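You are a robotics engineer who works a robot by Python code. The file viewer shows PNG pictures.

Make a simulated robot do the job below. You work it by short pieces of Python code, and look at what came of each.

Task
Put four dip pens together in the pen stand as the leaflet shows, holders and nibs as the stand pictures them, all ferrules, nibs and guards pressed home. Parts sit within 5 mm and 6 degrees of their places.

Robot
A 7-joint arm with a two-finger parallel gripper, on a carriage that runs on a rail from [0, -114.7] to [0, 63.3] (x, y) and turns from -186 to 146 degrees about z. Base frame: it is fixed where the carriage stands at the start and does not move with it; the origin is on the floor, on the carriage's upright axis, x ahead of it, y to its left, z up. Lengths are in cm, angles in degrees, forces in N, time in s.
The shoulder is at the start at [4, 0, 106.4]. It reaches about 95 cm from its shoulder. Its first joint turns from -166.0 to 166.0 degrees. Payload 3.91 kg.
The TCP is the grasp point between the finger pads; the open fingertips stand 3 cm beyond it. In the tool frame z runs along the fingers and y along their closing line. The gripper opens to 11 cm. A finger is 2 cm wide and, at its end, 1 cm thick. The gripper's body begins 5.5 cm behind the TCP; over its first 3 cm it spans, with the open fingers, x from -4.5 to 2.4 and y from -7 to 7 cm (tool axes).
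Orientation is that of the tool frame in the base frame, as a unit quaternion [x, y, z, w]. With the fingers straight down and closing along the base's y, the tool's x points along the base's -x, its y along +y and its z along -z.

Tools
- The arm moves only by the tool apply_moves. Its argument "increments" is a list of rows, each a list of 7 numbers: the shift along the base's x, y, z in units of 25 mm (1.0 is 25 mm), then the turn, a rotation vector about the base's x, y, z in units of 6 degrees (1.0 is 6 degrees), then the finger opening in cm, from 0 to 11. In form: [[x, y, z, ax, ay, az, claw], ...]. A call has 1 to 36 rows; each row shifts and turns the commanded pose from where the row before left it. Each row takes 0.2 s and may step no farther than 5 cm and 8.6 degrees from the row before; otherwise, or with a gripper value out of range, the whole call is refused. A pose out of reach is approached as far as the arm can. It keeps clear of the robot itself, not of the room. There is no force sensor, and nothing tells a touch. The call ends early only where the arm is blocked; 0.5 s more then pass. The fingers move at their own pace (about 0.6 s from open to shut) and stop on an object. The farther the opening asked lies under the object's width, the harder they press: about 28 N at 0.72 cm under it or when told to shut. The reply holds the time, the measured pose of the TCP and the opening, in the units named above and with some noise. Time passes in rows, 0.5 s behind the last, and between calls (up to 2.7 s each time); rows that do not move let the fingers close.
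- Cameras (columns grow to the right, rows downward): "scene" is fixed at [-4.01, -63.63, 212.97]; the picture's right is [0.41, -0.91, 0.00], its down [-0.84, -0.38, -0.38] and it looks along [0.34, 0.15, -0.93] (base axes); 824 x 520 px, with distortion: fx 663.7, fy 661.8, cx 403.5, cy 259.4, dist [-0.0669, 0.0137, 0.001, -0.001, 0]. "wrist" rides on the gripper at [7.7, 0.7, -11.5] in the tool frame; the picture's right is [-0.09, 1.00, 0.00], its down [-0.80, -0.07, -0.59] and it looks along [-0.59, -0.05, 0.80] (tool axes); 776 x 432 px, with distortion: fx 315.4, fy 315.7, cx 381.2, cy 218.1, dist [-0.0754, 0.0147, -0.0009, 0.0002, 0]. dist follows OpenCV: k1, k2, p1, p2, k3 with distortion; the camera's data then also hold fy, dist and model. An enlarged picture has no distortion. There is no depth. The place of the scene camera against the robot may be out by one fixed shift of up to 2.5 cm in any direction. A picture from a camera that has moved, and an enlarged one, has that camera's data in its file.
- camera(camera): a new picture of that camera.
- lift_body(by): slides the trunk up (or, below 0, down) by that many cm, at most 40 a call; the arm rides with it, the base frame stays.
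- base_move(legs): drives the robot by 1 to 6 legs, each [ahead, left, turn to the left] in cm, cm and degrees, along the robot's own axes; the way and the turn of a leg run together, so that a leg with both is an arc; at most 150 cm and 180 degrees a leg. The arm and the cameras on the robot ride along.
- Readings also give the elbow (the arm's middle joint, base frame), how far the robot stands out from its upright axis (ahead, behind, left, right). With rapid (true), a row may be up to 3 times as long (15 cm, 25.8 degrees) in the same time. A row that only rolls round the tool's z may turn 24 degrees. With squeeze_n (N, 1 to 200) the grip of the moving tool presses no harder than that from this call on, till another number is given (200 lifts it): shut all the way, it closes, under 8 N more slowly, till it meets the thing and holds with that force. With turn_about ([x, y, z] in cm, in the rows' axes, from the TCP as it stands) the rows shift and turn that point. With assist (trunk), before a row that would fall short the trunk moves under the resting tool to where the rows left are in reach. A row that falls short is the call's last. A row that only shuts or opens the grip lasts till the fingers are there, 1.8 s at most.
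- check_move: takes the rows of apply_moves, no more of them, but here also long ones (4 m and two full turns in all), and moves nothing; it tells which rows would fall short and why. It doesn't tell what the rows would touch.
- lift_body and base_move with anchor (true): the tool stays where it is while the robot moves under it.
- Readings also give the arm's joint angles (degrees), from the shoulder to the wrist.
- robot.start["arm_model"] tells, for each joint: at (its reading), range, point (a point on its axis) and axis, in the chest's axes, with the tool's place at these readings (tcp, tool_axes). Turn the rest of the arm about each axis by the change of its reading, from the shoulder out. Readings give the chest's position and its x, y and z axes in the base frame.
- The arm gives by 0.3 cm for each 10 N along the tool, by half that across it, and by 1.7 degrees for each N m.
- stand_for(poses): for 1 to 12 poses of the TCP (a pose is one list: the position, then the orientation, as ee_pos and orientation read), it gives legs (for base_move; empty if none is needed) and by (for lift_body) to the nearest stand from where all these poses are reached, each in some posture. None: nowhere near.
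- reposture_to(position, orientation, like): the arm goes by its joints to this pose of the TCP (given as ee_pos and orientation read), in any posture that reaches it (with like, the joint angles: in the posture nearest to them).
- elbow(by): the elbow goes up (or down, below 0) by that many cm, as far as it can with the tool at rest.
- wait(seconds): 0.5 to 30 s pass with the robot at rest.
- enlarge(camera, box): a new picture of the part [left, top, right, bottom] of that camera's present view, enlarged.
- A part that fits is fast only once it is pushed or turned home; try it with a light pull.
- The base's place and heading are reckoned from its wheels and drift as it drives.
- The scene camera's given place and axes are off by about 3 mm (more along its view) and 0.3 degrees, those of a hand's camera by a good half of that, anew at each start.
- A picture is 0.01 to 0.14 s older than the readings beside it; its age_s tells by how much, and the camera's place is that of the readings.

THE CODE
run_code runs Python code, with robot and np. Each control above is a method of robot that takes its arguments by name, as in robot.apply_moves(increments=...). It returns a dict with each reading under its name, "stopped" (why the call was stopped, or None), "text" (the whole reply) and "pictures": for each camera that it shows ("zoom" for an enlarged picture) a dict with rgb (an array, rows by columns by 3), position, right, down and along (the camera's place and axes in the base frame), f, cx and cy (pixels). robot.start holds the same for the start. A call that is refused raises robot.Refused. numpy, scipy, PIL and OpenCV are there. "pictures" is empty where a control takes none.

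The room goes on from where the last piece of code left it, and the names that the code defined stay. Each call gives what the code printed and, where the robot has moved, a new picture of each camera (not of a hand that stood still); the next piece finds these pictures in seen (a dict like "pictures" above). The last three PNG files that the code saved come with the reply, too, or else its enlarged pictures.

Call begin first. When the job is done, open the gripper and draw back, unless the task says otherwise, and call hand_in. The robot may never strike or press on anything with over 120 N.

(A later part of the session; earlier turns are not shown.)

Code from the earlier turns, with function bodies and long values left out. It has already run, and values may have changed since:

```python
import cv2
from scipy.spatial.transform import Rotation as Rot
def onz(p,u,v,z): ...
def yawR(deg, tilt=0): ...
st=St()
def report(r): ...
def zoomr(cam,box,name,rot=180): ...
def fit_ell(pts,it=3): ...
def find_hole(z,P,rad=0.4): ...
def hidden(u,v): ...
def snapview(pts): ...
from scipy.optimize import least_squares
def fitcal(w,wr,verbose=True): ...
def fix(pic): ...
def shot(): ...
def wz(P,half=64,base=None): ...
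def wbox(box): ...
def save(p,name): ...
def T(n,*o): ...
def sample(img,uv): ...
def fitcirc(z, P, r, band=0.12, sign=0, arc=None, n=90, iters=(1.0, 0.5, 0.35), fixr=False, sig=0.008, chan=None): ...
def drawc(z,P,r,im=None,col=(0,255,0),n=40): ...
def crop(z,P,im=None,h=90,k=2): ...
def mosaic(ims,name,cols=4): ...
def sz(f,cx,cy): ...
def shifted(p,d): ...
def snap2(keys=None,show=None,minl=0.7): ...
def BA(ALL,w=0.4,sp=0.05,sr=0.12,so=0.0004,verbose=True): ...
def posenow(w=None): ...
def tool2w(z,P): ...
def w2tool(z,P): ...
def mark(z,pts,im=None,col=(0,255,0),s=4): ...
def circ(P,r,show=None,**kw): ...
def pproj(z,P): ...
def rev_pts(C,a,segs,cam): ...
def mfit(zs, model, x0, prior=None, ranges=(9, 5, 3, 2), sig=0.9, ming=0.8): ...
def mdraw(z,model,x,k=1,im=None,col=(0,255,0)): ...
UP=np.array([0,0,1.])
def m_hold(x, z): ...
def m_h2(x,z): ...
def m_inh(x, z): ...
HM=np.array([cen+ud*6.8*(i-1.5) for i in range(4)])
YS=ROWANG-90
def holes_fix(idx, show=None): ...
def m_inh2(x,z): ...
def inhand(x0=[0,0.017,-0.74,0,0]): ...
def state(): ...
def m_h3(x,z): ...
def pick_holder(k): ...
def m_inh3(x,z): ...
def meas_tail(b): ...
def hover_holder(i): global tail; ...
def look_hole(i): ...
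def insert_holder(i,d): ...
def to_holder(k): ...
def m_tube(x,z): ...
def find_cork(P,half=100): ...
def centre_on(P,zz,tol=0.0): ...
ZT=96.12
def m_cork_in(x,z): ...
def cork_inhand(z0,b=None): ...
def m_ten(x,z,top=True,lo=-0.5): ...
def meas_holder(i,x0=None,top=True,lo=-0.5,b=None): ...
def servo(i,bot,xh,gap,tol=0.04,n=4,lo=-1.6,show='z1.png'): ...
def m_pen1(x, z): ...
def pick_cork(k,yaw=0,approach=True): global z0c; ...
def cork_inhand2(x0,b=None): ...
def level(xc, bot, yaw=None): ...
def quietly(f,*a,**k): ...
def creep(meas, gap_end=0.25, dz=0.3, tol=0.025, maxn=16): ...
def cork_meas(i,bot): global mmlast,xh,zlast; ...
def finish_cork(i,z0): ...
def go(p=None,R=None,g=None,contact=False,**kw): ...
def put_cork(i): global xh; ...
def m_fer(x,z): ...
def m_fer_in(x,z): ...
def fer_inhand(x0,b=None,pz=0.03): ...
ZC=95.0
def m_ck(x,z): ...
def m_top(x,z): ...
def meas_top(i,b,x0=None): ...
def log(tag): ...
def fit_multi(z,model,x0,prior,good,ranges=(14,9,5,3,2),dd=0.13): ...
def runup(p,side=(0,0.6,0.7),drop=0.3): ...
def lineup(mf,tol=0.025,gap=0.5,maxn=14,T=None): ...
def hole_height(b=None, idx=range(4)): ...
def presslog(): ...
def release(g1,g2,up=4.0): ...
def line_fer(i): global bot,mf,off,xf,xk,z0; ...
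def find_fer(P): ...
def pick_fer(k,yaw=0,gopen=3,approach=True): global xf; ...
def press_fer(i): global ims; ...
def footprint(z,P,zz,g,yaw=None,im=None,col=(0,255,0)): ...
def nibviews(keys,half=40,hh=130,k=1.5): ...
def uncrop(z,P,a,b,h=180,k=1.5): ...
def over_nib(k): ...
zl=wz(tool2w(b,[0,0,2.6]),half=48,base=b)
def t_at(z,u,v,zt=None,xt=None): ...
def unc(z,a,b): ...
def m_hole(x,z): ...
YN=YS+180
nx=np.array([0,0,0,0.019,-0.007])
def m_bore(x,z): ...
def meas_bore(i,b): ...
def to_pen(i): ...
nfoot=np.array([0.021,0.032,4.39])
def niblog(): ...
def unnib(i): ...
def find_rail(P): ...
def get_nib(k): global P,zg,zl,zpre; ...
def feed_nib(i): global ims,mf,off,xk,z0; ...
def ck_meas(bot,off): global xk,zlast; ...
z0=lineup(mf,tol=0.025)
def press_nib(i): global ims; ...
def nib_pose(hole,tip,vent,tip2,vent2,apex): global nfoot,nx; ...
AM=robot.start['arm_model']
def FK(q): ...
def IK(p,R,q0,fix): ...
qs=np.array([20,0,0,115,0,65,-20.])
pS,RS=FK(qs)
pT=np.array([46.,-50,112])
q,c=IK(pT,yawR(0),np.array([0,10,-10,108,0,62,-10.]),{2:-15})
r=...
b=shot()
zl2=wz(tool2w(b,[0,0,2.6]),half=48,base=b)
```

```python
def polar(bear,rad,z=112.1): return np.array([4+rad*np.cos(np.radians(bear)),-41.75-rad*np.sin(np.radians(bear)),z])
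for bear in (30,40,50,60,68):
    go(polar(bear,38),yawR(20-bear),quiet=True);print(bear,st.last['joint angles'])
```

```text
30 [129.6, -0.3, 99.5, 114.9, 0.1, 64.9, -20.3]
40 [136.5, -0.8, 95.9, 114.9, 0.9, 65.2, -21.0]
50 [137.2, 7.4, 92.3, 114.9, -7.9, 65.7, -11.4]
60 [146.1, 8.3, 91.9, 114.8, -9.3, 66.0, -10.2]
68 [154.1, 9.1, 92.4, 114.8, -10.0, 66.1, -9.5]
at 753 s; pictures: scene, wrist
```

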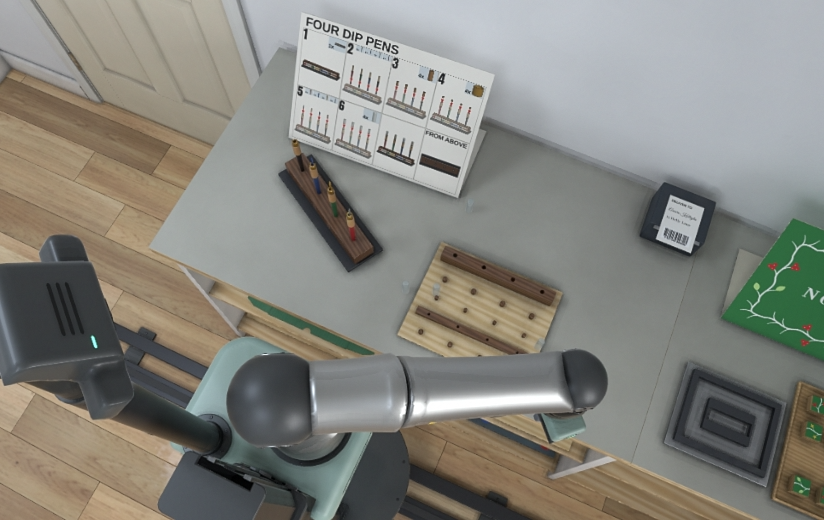

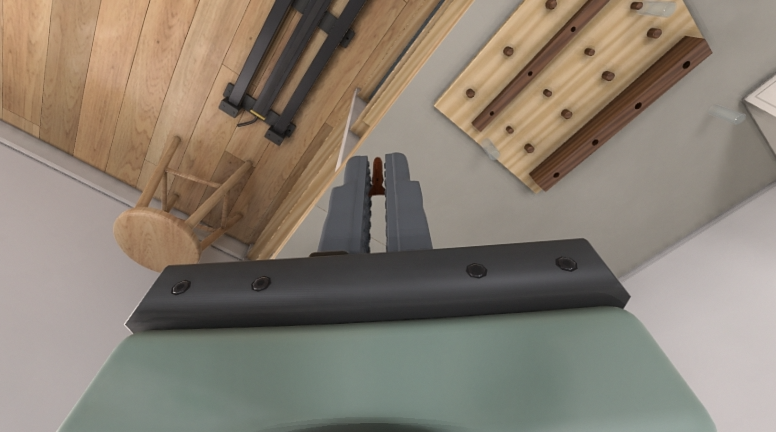

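```python
for bear,rad in ((60,41),(52,45),(40,50)):
    go(polar(bear,rad),yawR(20-bear),quiet=True);print(bear,st.last['joint angles'])
    st.last=robot.elbow(by=10);print('   ',st.last['joint angles'],st.last['elbow'])
```

```text
60 [128.3, 14.9, 78.4, 109.9, -15.9, 67.7, -4.3]
    [125.4, 12.2, 73.5, 110.0, -12.9, 66.9, -7.3] [1.81, -51.18, 142.97]
52 [107.5, 20.9, 68.6, 102.9, -20.4, 70.2, -0.9]
    [87.4, 12.6, 40.8, 102.9, -8.5, 67.6, -11.8] [7.11, -52.66, 142.77]
40 [72.8, 21.4, 42.9, 93.3, -15.4, 71.1, -7.1]
    [63.0, 19.0, 29.4, 93.2, -10.0, 70.2, -11.6] [12.85, -54.59, 141.0]
at 759 s; pictures: scene, wrist
```

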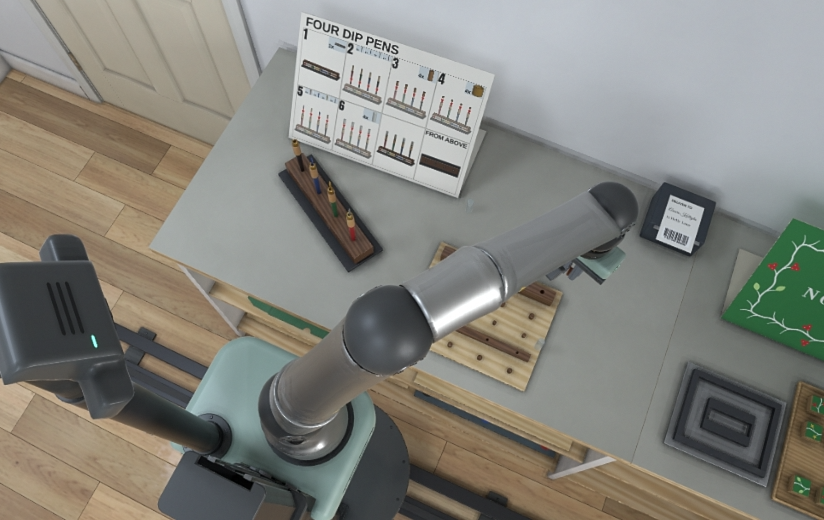

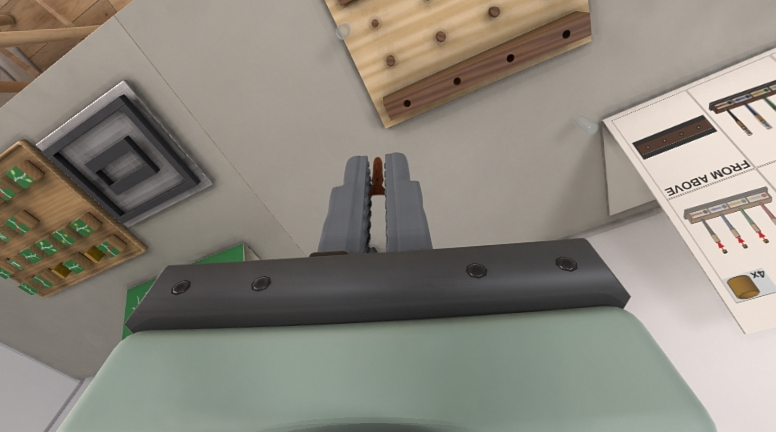

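```python
def elbow_up():
    st.last=robot.elbow(by=10);print('   elbow',st.last['joint angles'],st.last['elbow'])
go(polar(10,52,109),yawR(20),quiet=True);elbow_up()
go(polar(-15,53,107),yawR(50),quiet=True);elbow_up()
def to_pen(i):
    go([st.p[0],st.p[1],106],quiet=True)
    go([HM[i][0],HM[i][1],106],yawR(75),quiet=True)
    go([HM[i][0],HM[i][1],106],yawR(YN),quiet=True);elbow_up()
    level(nx,nfoot,YN)
    p=HM[i]+[0,0,ZT-84.3+4.0]-st.R.apply(nfoot)
    go(p+[0,0,0.5],step=1,quiet=True);go(p,step=0.25,hold=1)
feed_nib(3)
```

```text
elbow [33.2, 23.9, 31.1, 92.0, -13.1, 67.8, -19.3] [20.46, -50.15, 139.65]
   elbow [6.0, 26.1, 28.5, 91.6, -13.2, 65.5, -24.2] [23.42, -41.96, 138.97]
   elbow [-18.9, 28.7, 15.1, 86.7, -7.7, 65.8, -114.1] [23.86, -34.04, 137.9]
t 771.1 pos [52.18, -14.29, 106.07] err [-0.01  0.08  0.07] aerr [-0.02 -0.09 -0.14] w 0.72 stop None
t 773.0 pos [52.11, -14.35, 104.4] err [-0.07  0.01 -0.04] aerr [-0.02 -0.08 -0.12] w 0.72 stop None
 bore [ 52.09  -14.434  96.12    0.11 ] [[0.8, 0.88, 0.71, 0.88]] cork [ 52.069 -14.415  95.   ] [1.0, 0.95, 0.79] off [ 0.021 -0.019  1.12 ]
  try 0 [ 0.018 -0.039 -0.515]
  try 1 [-0.042 -0.027 -0.473]
  try 2 [ 0.017 -0.01  -0.471]  then [ 0.011 -0.    -0.23 ] ok
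cmd depth -0.21  meas lag 0.00  seen lag -0.03  w 0.72
cmd depth 0.10  meas lag -0.16  seen lag -0.07  w 0.72
cmd depth 0.35  meas lag -0.14  seen lag -0.06  w 0.72
at 785 s; pictures: scene, wrist, z2.png, z1.png
```

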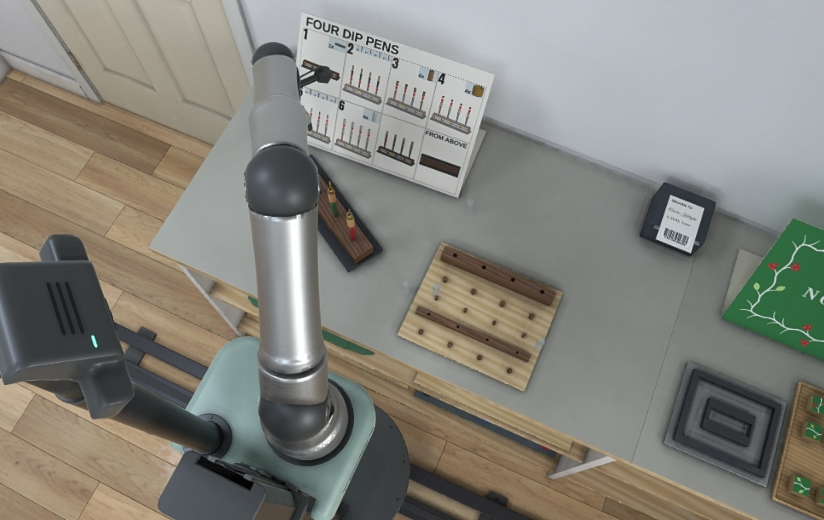

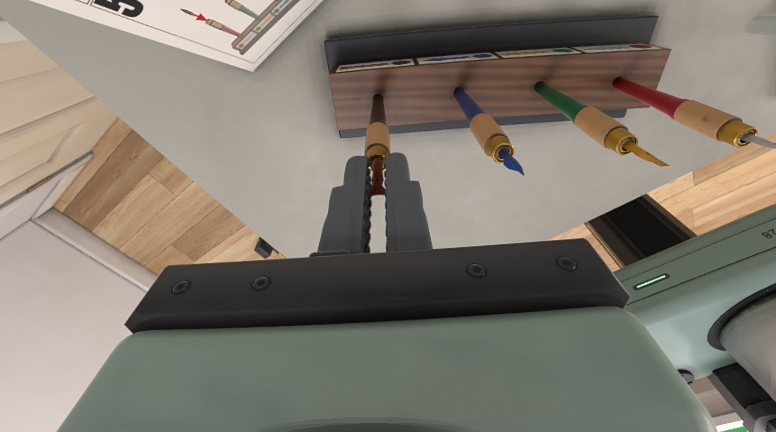

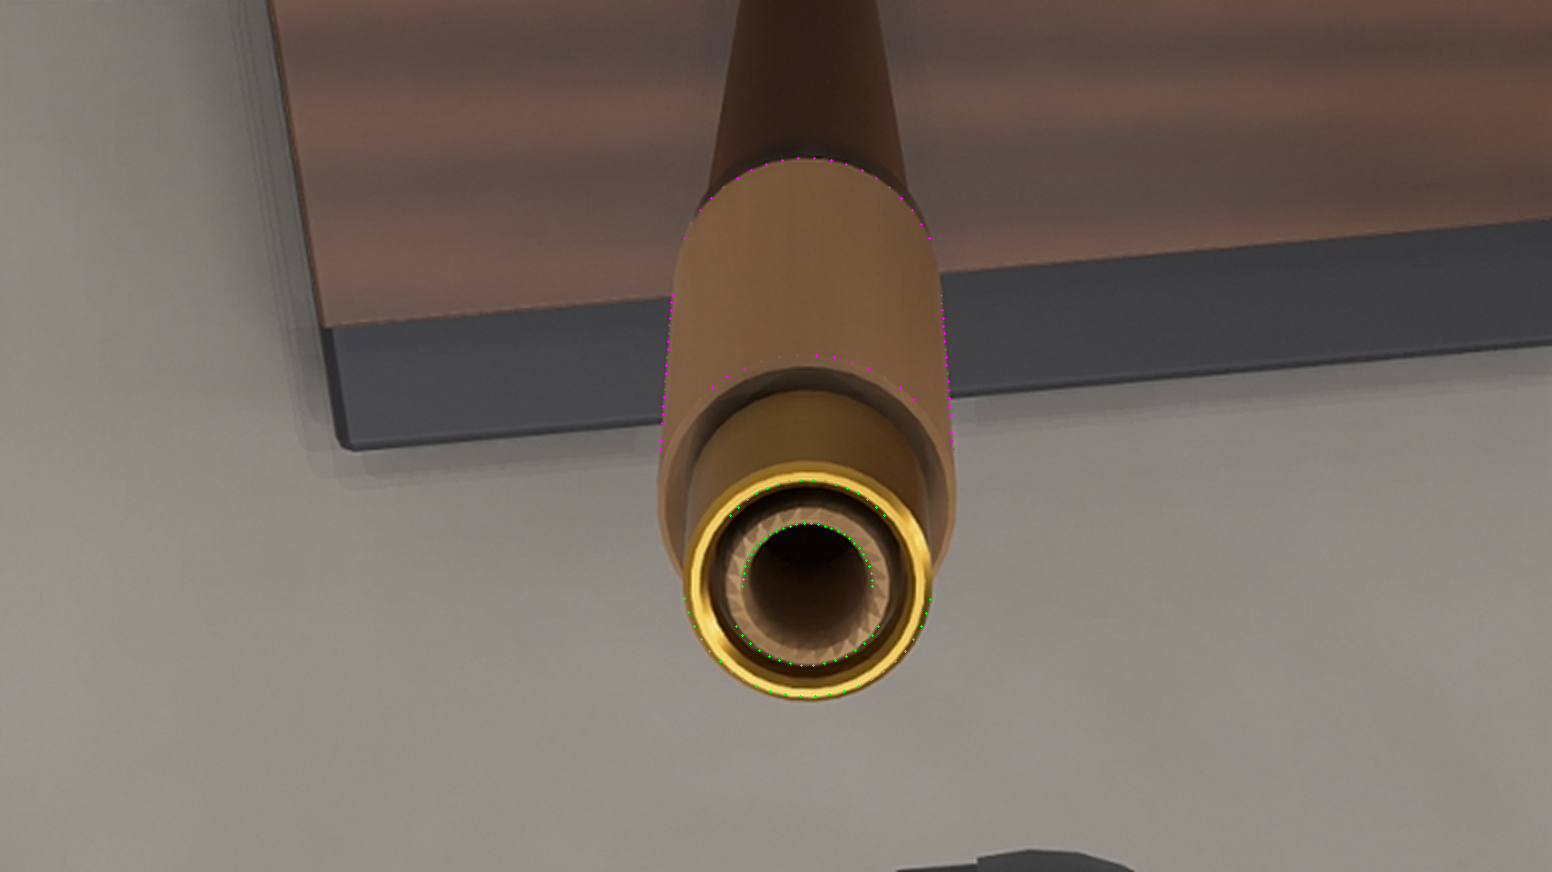

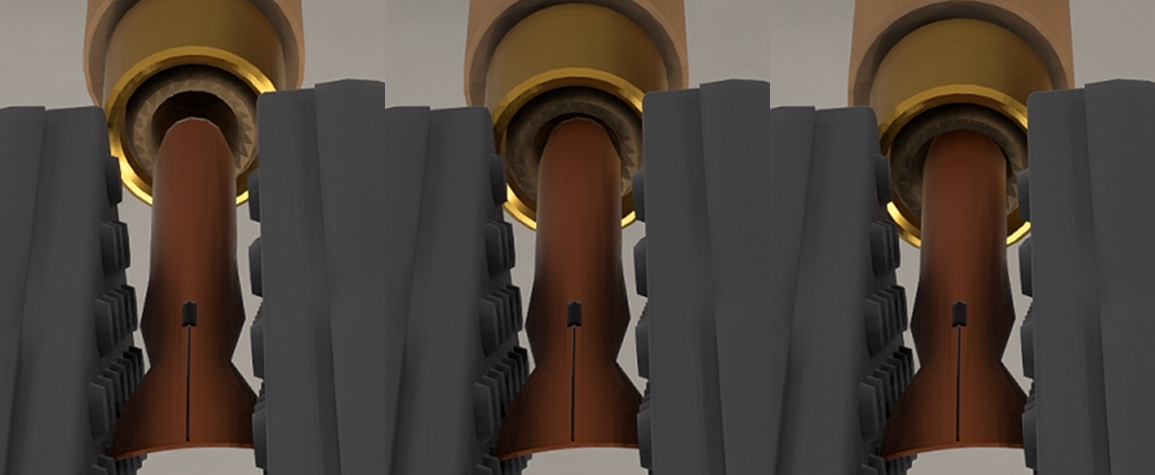

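```python
ims=[]
for dep in (0.7,1.15,1.75,0.55):
    go([st.p[0],st.p[1],z0-dep],step=0.1,hold=2,contact=True,quiet=True,squeeze_n=200);niblog()
    if dep==0.7: assert st.last['ee_pos'][2]-st.p[2]<0.2
mosaic(ims,'z3.png',4)
```

```text
cmd depth 0.70  meas lag -0.03  seen lag -0.04  w 0.71
cmd depth 1.15  meas lag -0.09  seen lag -0.08  w 0.71
cmd depth 1.75  meas lag 0.48  seen lag 0.44  w 0.71
cmd depth 0.55  meas lag -0.11  seen lag -0.06  w 0.71
at 792 s; pictures: scene, wrist, z3.png
```

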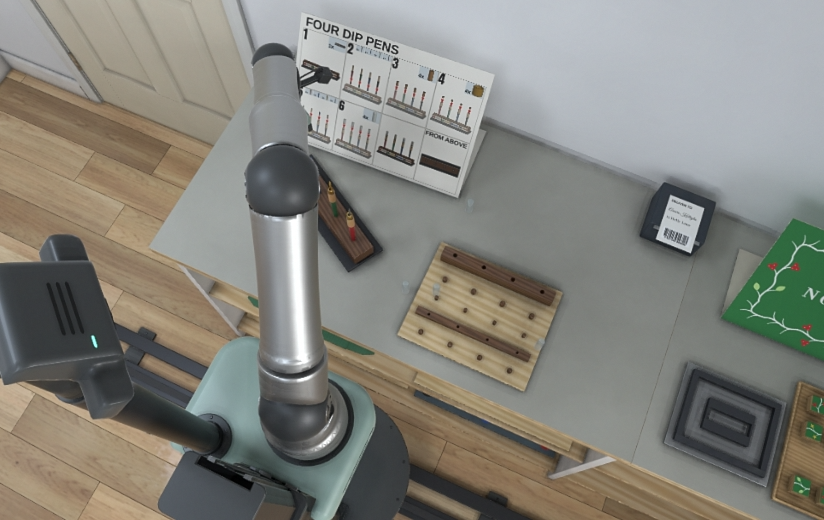

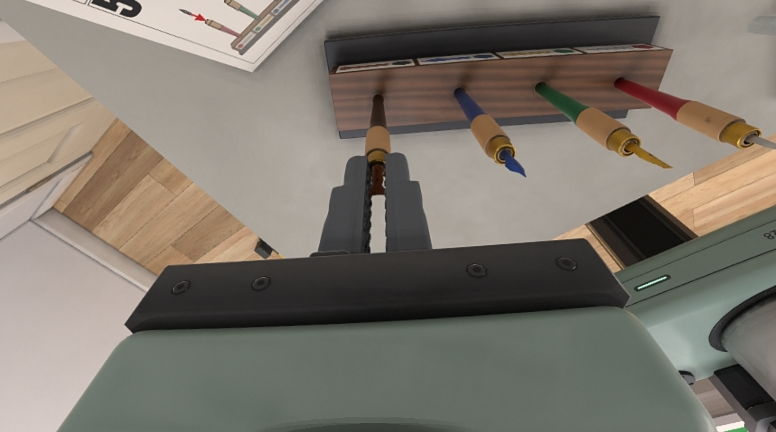

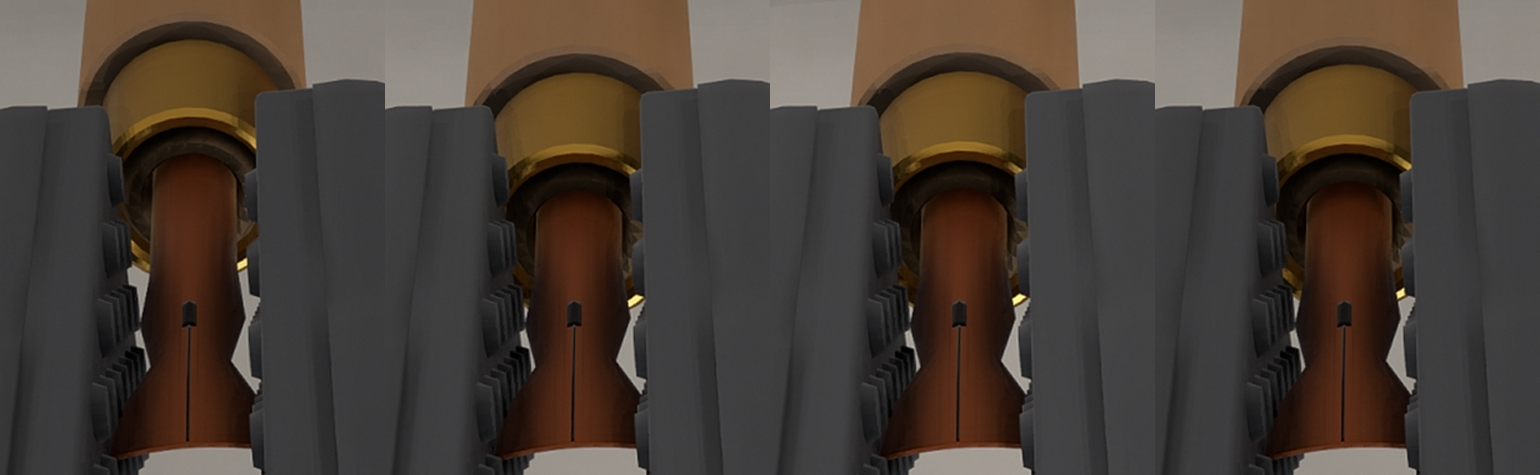

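```python
unnib(3)
i=2
go([HM[i][0],HM[i][1],104.5],yawR(YN),quiet=True)
go([HM[i][0],HM[i][1],103.0],step=0.5,hold=2)
xk=np.array([*HM[i][:2],ZC]);mf=ck_meas(np.array([0,0.015,3.75]),np.array([0.015,-0.021,1.12]))
d=mf();print(d)
go(st.p+[d[0],d[1],d[2]+1.0],step=0.4,hold=1);d=mf();print(d)
go(st.p+[d[0]*.7,d[1]*.7,d[2]],step=0.25,hold=1);d=mf();print(d)
assert np.hypot(*d[:2])<0.15
z0=st.p[2]+d[2]   # height with the nib seated
ims=[];niblog()
go(g=1.3,hold=1,quiet=True);go(g=0,hold=7,squeeze_n=200);niblog()
go([st.p[0],st.p[1],z0-0.65],step=0.1,hold=3,contact=True,quiet=True);niblog()
go([st.p[0],st.p[1],z0+0.55],step=0.12,hold=2,contact=True,quiet=True);niblog()
mosaic(ims,'z3.png',4)
```

```text
t 793.9 pos [52.12, -14.37, 99.26] err [-0.01  0.12 -0.02] aerr [-0.02 -0.07 -0.  ] w 0.71 stop None
t 799.3 pos [48.74, -20.2, 102.94] err [ 0.01  0.04 -0.06] aerr [ 0.05  0.21 -0.02] w 2.4 stop None
[-0.003 -0.018 -3.094]
t 800.9 pos [48.6, -20.29, 100.87] err [-0.13 -0.04 -0.03] aerr [ 0.05  0.2  -0.02] w 2.4 stop None
[ 0.056  0.022 -1.012]
t 802.3 pos [48.84, -20.11, 99.86] err [ 0.08  0.13 -0.02] aerr [ 0.04  0.19 -0.02] w 2.4 stop None
[ 0.028  0.018 -0.   ]
cmd depth -0.00  meas lag -0.02  seen lag 0.00  w 2.40
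t 805.1 pos [48.84, -20.11, 99.87] err [ 0.07  0.11 -0.01] aerr [ 0.04  0.16 -0.02] w 0.58 stop None
cmd depth 0.00  meas lag -0.01  seen lag -0.00  w 0.58
cmd depth 0.65  meas lag 0.55  seen lag 0.58  w 0.58
cmd depth -0.55  meas lag -0.05  seen lag 0.05  w 0.58
at 810 s; pictures: scene, wrist, z2.png, z3.png
```

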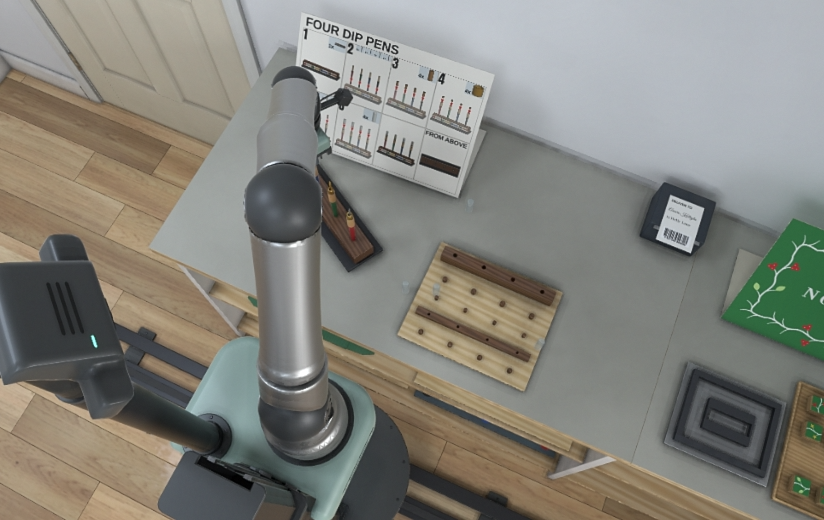

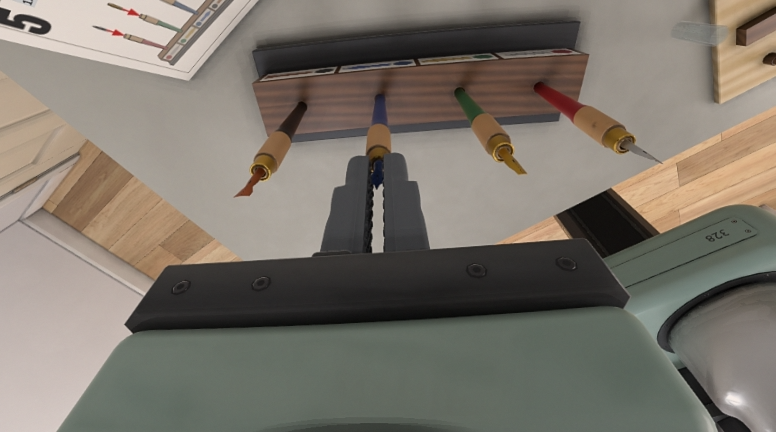

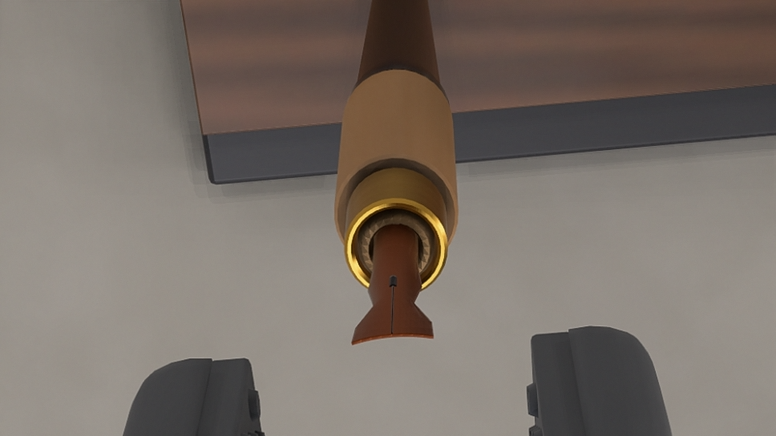

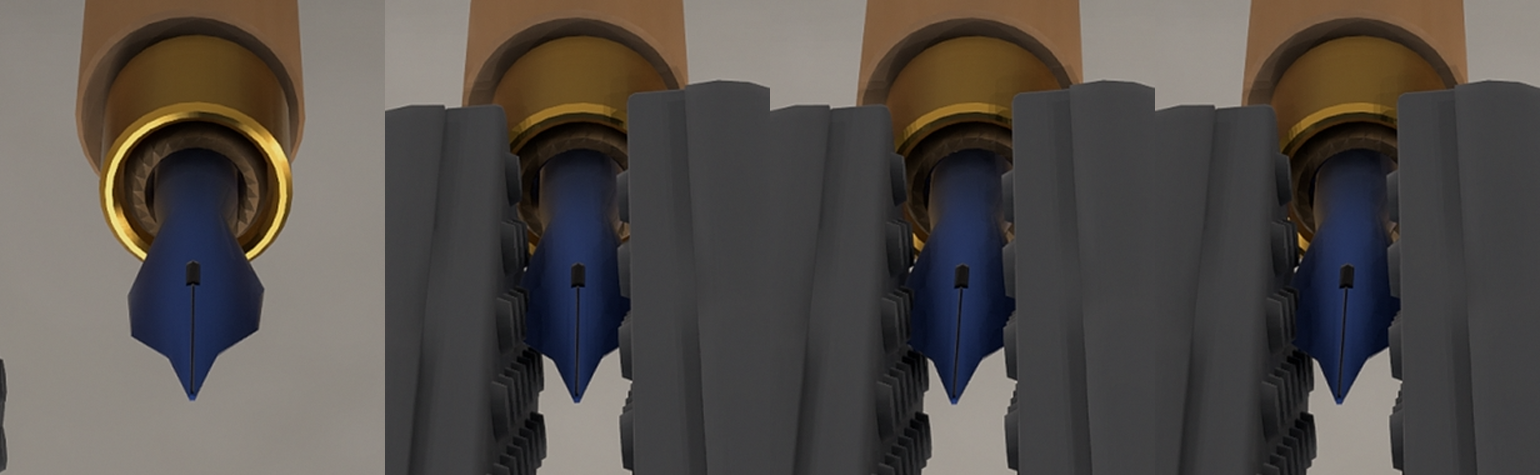

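```python
go([st.p[0],st.p[1],z0-0.05],step=0.1,hold=1,contact=True);release(1.3,2.4,4.0)
b=shot();ims=[]
for i in range(4):
    z=wz(HM[i]+[0,0,12.2],half=56,base=b);ims.append(crop(z,HM[i]+[0,0,12.2],None,200,1))
mosaic(ims[::-1],'z1.png',4)
go([st.p[0],st.p[1],106],g=3.4,quiet=True)
go([46,-35,106],yawR(70),quiet=True);elbow_up()
GD=dict(g1=np.array([37.1,-46.2,79.85]),g2=np.array([39.15,-52.45,80.6]),g3=np.array([37.06,-76.25,80.6]),g4=np.array([60.4,-51.17,79.85]))
go([37.1,-46.2,104],yawR(0),quiet=True)
go([36.5,-46.2,91],hold=3)
G1a=wz(GD['g1']+[0,0,2.2],half=64);save(cv2.resize(G1a['rgb'],None,fx=1.5,fy=1.5,interpolation=cv2.INTER_CUBIC),'z2.png')
```

```text
t 811.2 pos [48.77, -20.2, 99.82] err [-0.01  0.01 -0.01] aerr [ 0.04  0.15 -0.13] w 0.58 stop None
   elbow [-9.3, 10.2, -0.1, 113.0, 0.1, 56.8, -61.1] [14.51, -40.04, 142.96]
t 822.4 pos [36.59, -46.18, 90.9] err [ 0.09  0.02 -0.1 ] aerr [0.22 0.11 0.12] w 3.36 stop None
at 822 s; pictures: scene, wrist, z1.png, z2.png
```

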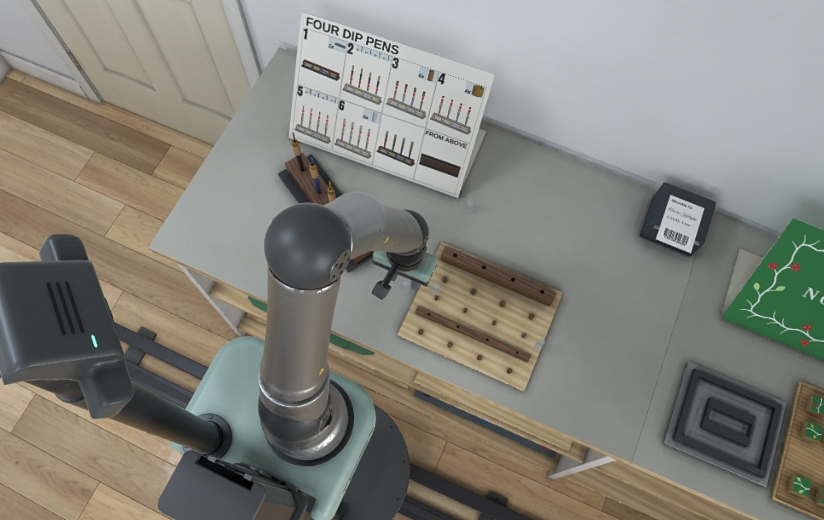

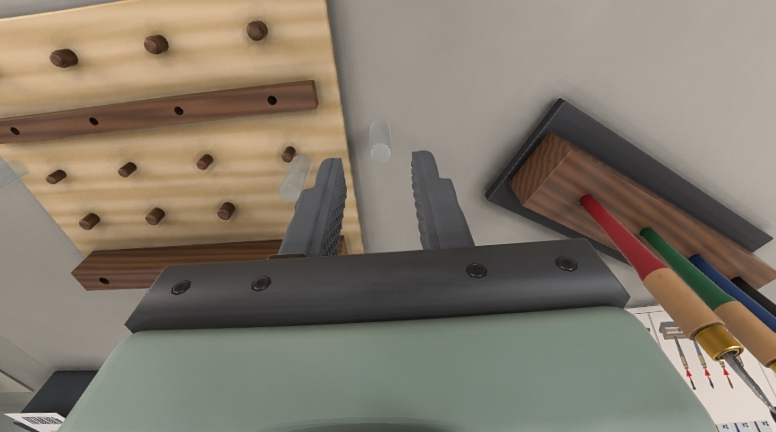

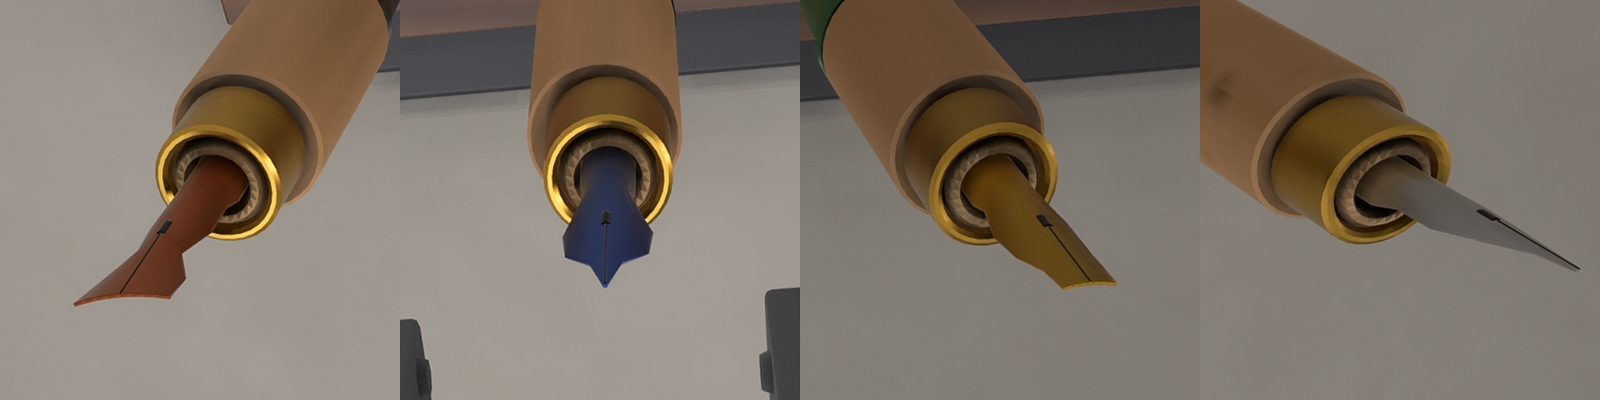

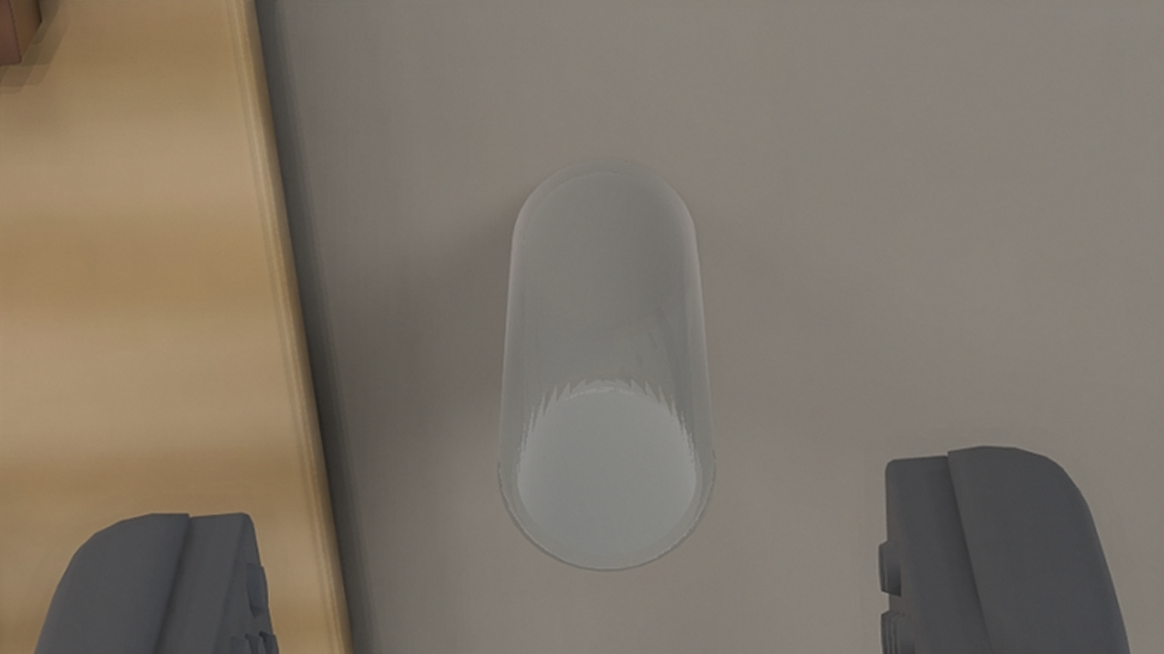

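```python
def m_g(x,z):
    X,Y,Z,ro,h=x[:5]   # foot centre
    return x[:3],UP,[('side',0.3,h-0.3,ro,ro,24),('arc',0,ro,115,245,24),('arc',h,ro,-70,70,24)]
def enh(im,lo=1,hi=99):
    a,b_=np.percentile(im,[lo,hi]);return np.clip((im.astype(float)-a)/(b_-a)*255,0,255).astype(np.uint8)
go([36.5,-48,92],yawR(70),hold=3)
G1b=wz(GD['g1']+[0,0,2.2],half=64)
P0=onz(G1a,605/1.5,262/1.5,79.83);print(P0)
xs=[]
for z in (G1a,G1b):
    best=None
    for h in (4.0,4.2,4.4,4.6):
        x,q=mfit(z,m_g,[P0[0],P0[1],79.83,0.75,h],prior=np.array([1,1,.001,.05,1]),ranges=(16,9,5,3,2),ming=0.3)
        if best is None or sum(q[0])>best[0]: best=(sum(q[0]),x,q)
    print(best[1:]);xs.append(best[1])
mosaic([crop(z,x[:3]+[0,0,2.2],mdraw(z,m_g,x),190,2) for z,x in zip((G1a,G1b),xs)],'z1.png',2)
```

```text
t 825.1 pos [36.55, -47.98, 92.07] err [0.05 0.02 0.07] aerr [-0.04  0.25 -0.11] w 3.36 stop None
[ 37.374 -46.066  79.83 ]
(array([ 37.289, -46.069,  79.83 ,   0.766,   4.132]), [[0.94, 0.79, 0.79]])
(array([ 37.231, -46.105,  79.83 ,   0.684,   4.45 ]), [[0.67, 0.67, 0.62]])
at 825 s; pictures: scene, wrist, z1.png
```

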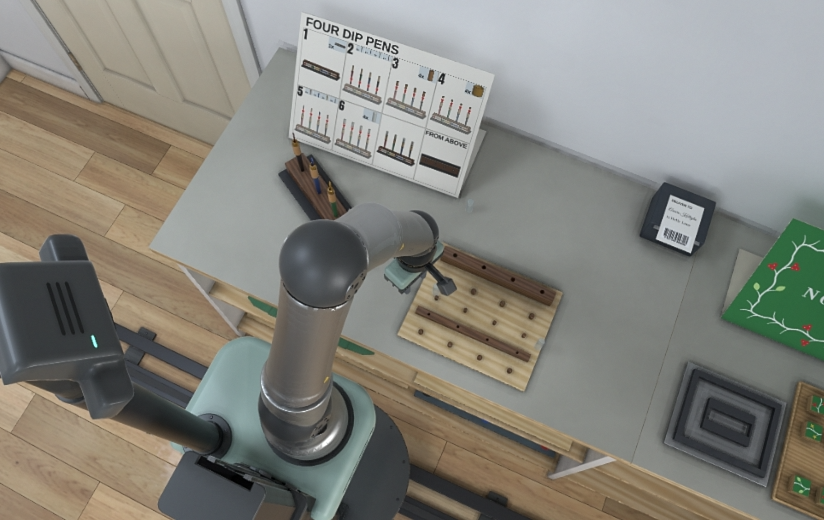

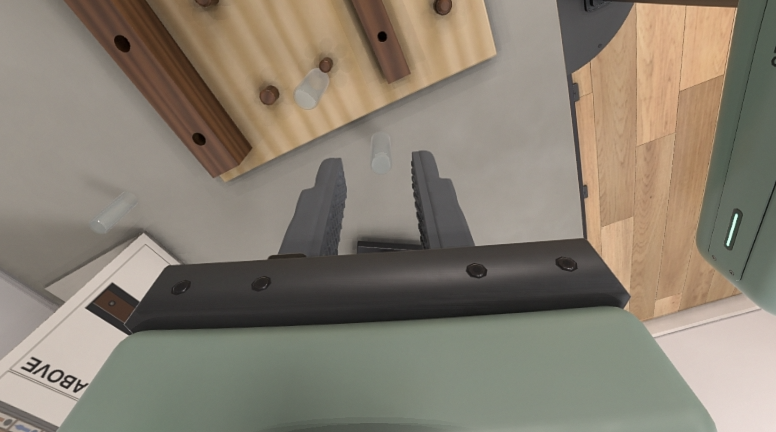

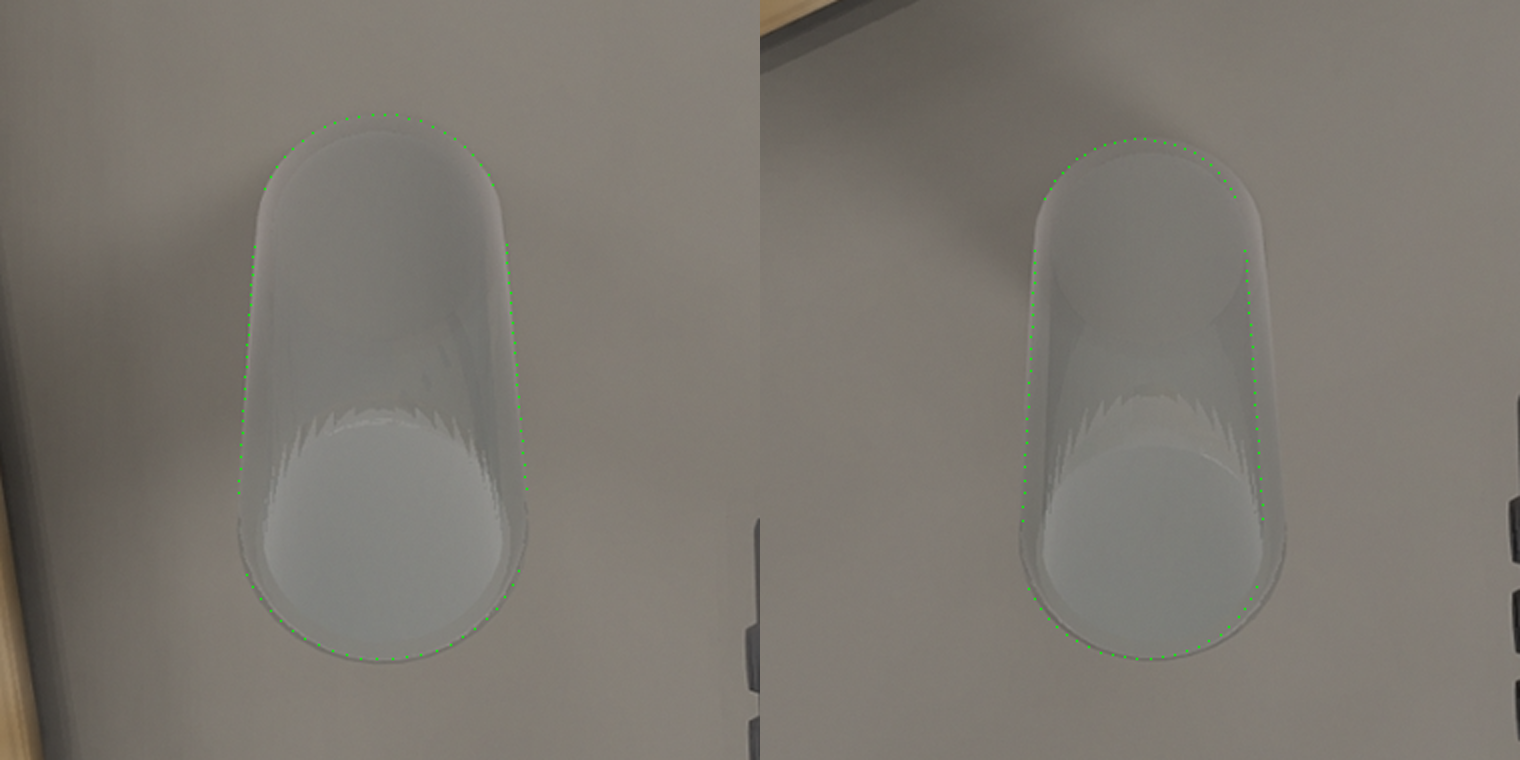

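```python
RG,HG,RGI=0.76,4.17,0.635
def m_g(x,z):
    return x[:3],UP,[('side',0.3,HG-0.3,RG,RG,24),('arc',0,RG,115,245,24),('arc',HG,RG,-70,70,24),('arc',0,RGI,120,240,16)]
def find_guard(P,dd=0.13):
    b=shot();z=wz(P+[0,0,2.3],half=64,base=b);best=None
    fw=z['tR'].apply([-1,0,0])[:2];sd=np.array([-fw[1],fw[0]])
    for a in (0,-1,1,-2,2):
        for c in (0,-1,1,-2,2):
            x1=np.array(P,float);x1[:2]+=dd*(a*fw+c*sd)
            x,q=mfit(z,m_g,x1,prior=np.array([1,1,.001]),ranges=(7,4,2.5),sig=1.2,ming=0.25)
            if best is None or np.mean(q[0])>best[0]: best=(np.mean(q[0]),x,q[0])
            if best[0]>0.8: break
        if best[0]>0.8: break
    print('guard',best[1],best[2],'tool',w2tool(z,best[1]));return best[1],best[0],z
def over_guard(k,yaw,approach=True):
    P=GD[k]
    if approach:
        go([st.p[0],st.p[1],107],g=3.4,quiet=True)
        go([P[0],P[1],107],yawR(yaw),quiet=True)
    go([P[0],P[1],P[2]+11],hold=3,quiet=True);ims=[]
    for zz in (P[2]+7.8,P[2]+5.0,None):
        P1,q,z=find_guard(P);ims.append(crop(z,P1+[0,0,2.3],enh(mdraw(z,m_g,P1)),210,1.2));mosaic(ims,'z1.png',3)
        assert q>0.5 and np.linalg.norm(P1-P)<0.5
        P=P1;d=P+[0,0,3]-tool2w(z,[0,0,w2tool(z,P+[0,0,3])[2]])
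        if zz: go([st.p[0]+d[0],st.p[1]+d[1],zz],step=0.5,hold=2)
    return P,z
GD['g1']=np.array([37.28,-46.08,79.83])
P,zpre=over_guard('g1',70,False)
```

```text
guard [ 37.17  -46.096  79.83 ] [0.65, 1.0, 0.29, 0.31] tool [-0.017  0.062 10.887]
t 827.9 pos [37.32, -46.13, 87.71] err [ 0.11 -0.08  0.08] aerr [-0.1   0.31 -0.19] w 3.36 stop None
guard [ 37.253 -46.064  79.83 ] [0.6, 1.0, 0.67, 0.38] tool [-0.043  0.009  7.848]
t 829.6 pos [37.24, -45.82, 84.77] err [ 0.02  0.2  -0.06] aerr [-0.09  0.29 -0.17] w 3.36 stop None
guard [ 37.241 -45.993  79.83 ] [0.69, 1.0, 0.33, 0.06] tool [ 0.071 -0.056  4.964]
at 830 s; pictures: scene, wrist, z1.png
```

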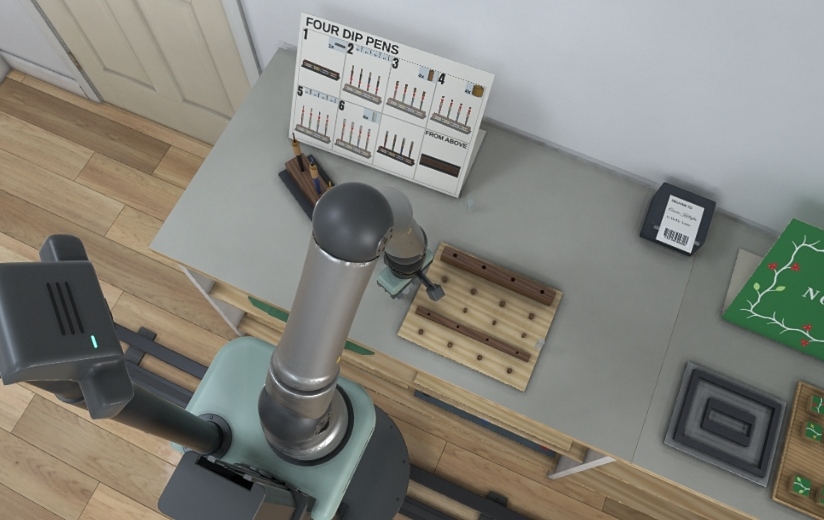

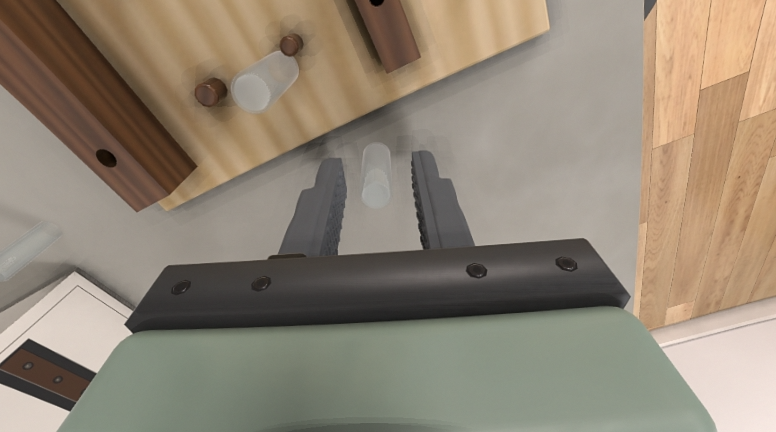

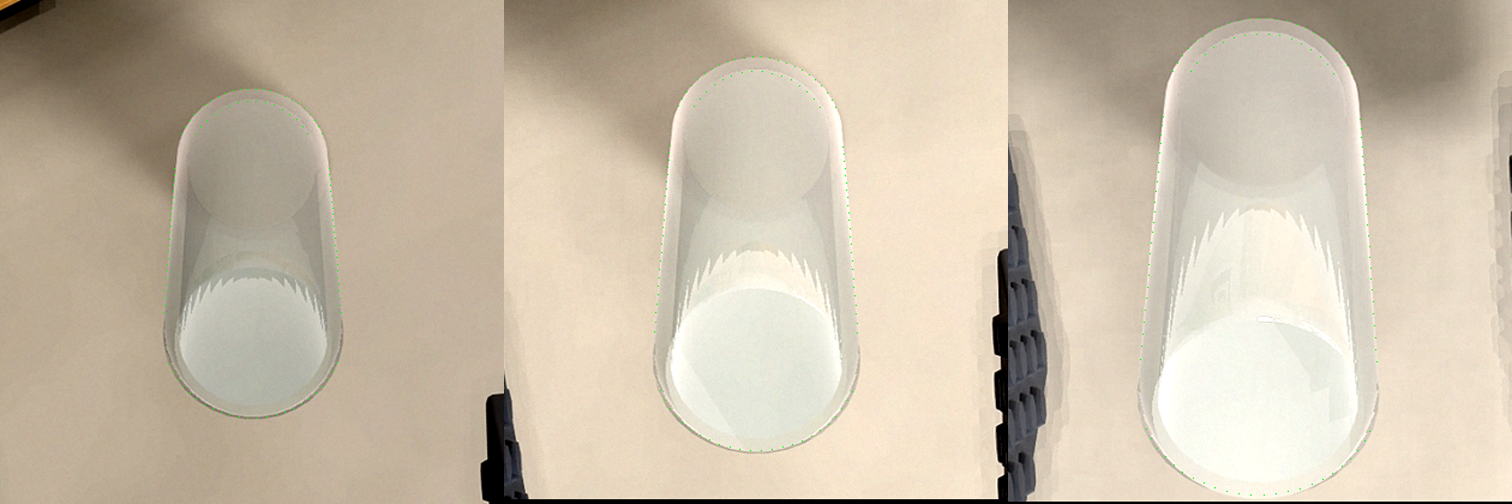

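```python
FW=np.array([np.cos(np.radians(YS)),np.sin(np.radians(YS)),0])
def m_gin(x,z):
    C=tool2w(z,x[:3]);a=z['tR'].apply(np.array([x[3],x[4],-1.]));ro,ri=x[5],x[6]
    return C,a,[('side',0.15,0.8,ro,ro,8,(-1,)),('arc',0,ro,110,250,30),('arc',HG,ro,-50,50,20),('arc',0,ri,110,250,24)]
def grip_guard(P,zpre):
    t=w2tool(zpre,P)
    go(g=2.1,hold=1,quiet=True);go(g=0,hold=6,squeeze_n=20)
    assert 1.25<st.last['gripper_width']<1.6
    go(st.p+[0,0,2],step=1,quiet=True);go([st.p[0],st.p[1],108],quiet=True)
    Q=(HM[0]+HM[1])/2-8.0*FW
    go([Q[0],Q[1],108],yawR(YS),quiet=True);elbow_up();go(hold=1)
    return t
tg=grip_guard(P,zpre)
b=shot();zgi=wz(tool2w(b,[0,0,2.8]),half=64,base=b)
x,q=mfit(zgi,m_gin,[tg[0],0.015,tg[2],0,0,0.76,0.64],prior=np.array([1,1,.001,.005,.02,.05,.05]),ranges=(12,7,4,2.5),sig=1.1,ming=0.3);print(x,q)
save(mdraw(zgi,m_gin,x,2),'z1.png')
```

```text
t 832.2 pos [37.24, -45.82, 84.77] err [ 0.02  0.16 -0.05] aerr [-0.08  0.26 -0.15] w 1.41 stop None
   elbow [-0.8, 0.7, 26.7, 121.0, -0.5, 58.5, 57.7] [7.81, -40.11, 144.53]
t 839.2 pos [36.62, -24.99, 108.08] err [-0.05  0.01  0.07] aerr [-0.18  0.16  0.21] w 1.41 stop None
[ 0.044  0.016  4.964 -0.01  -0.007  0.77   0.769] [[1.0, 1.0, 0.65, 1.0]]
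at 839 s; pictures: scene, wrist, z1.png
```

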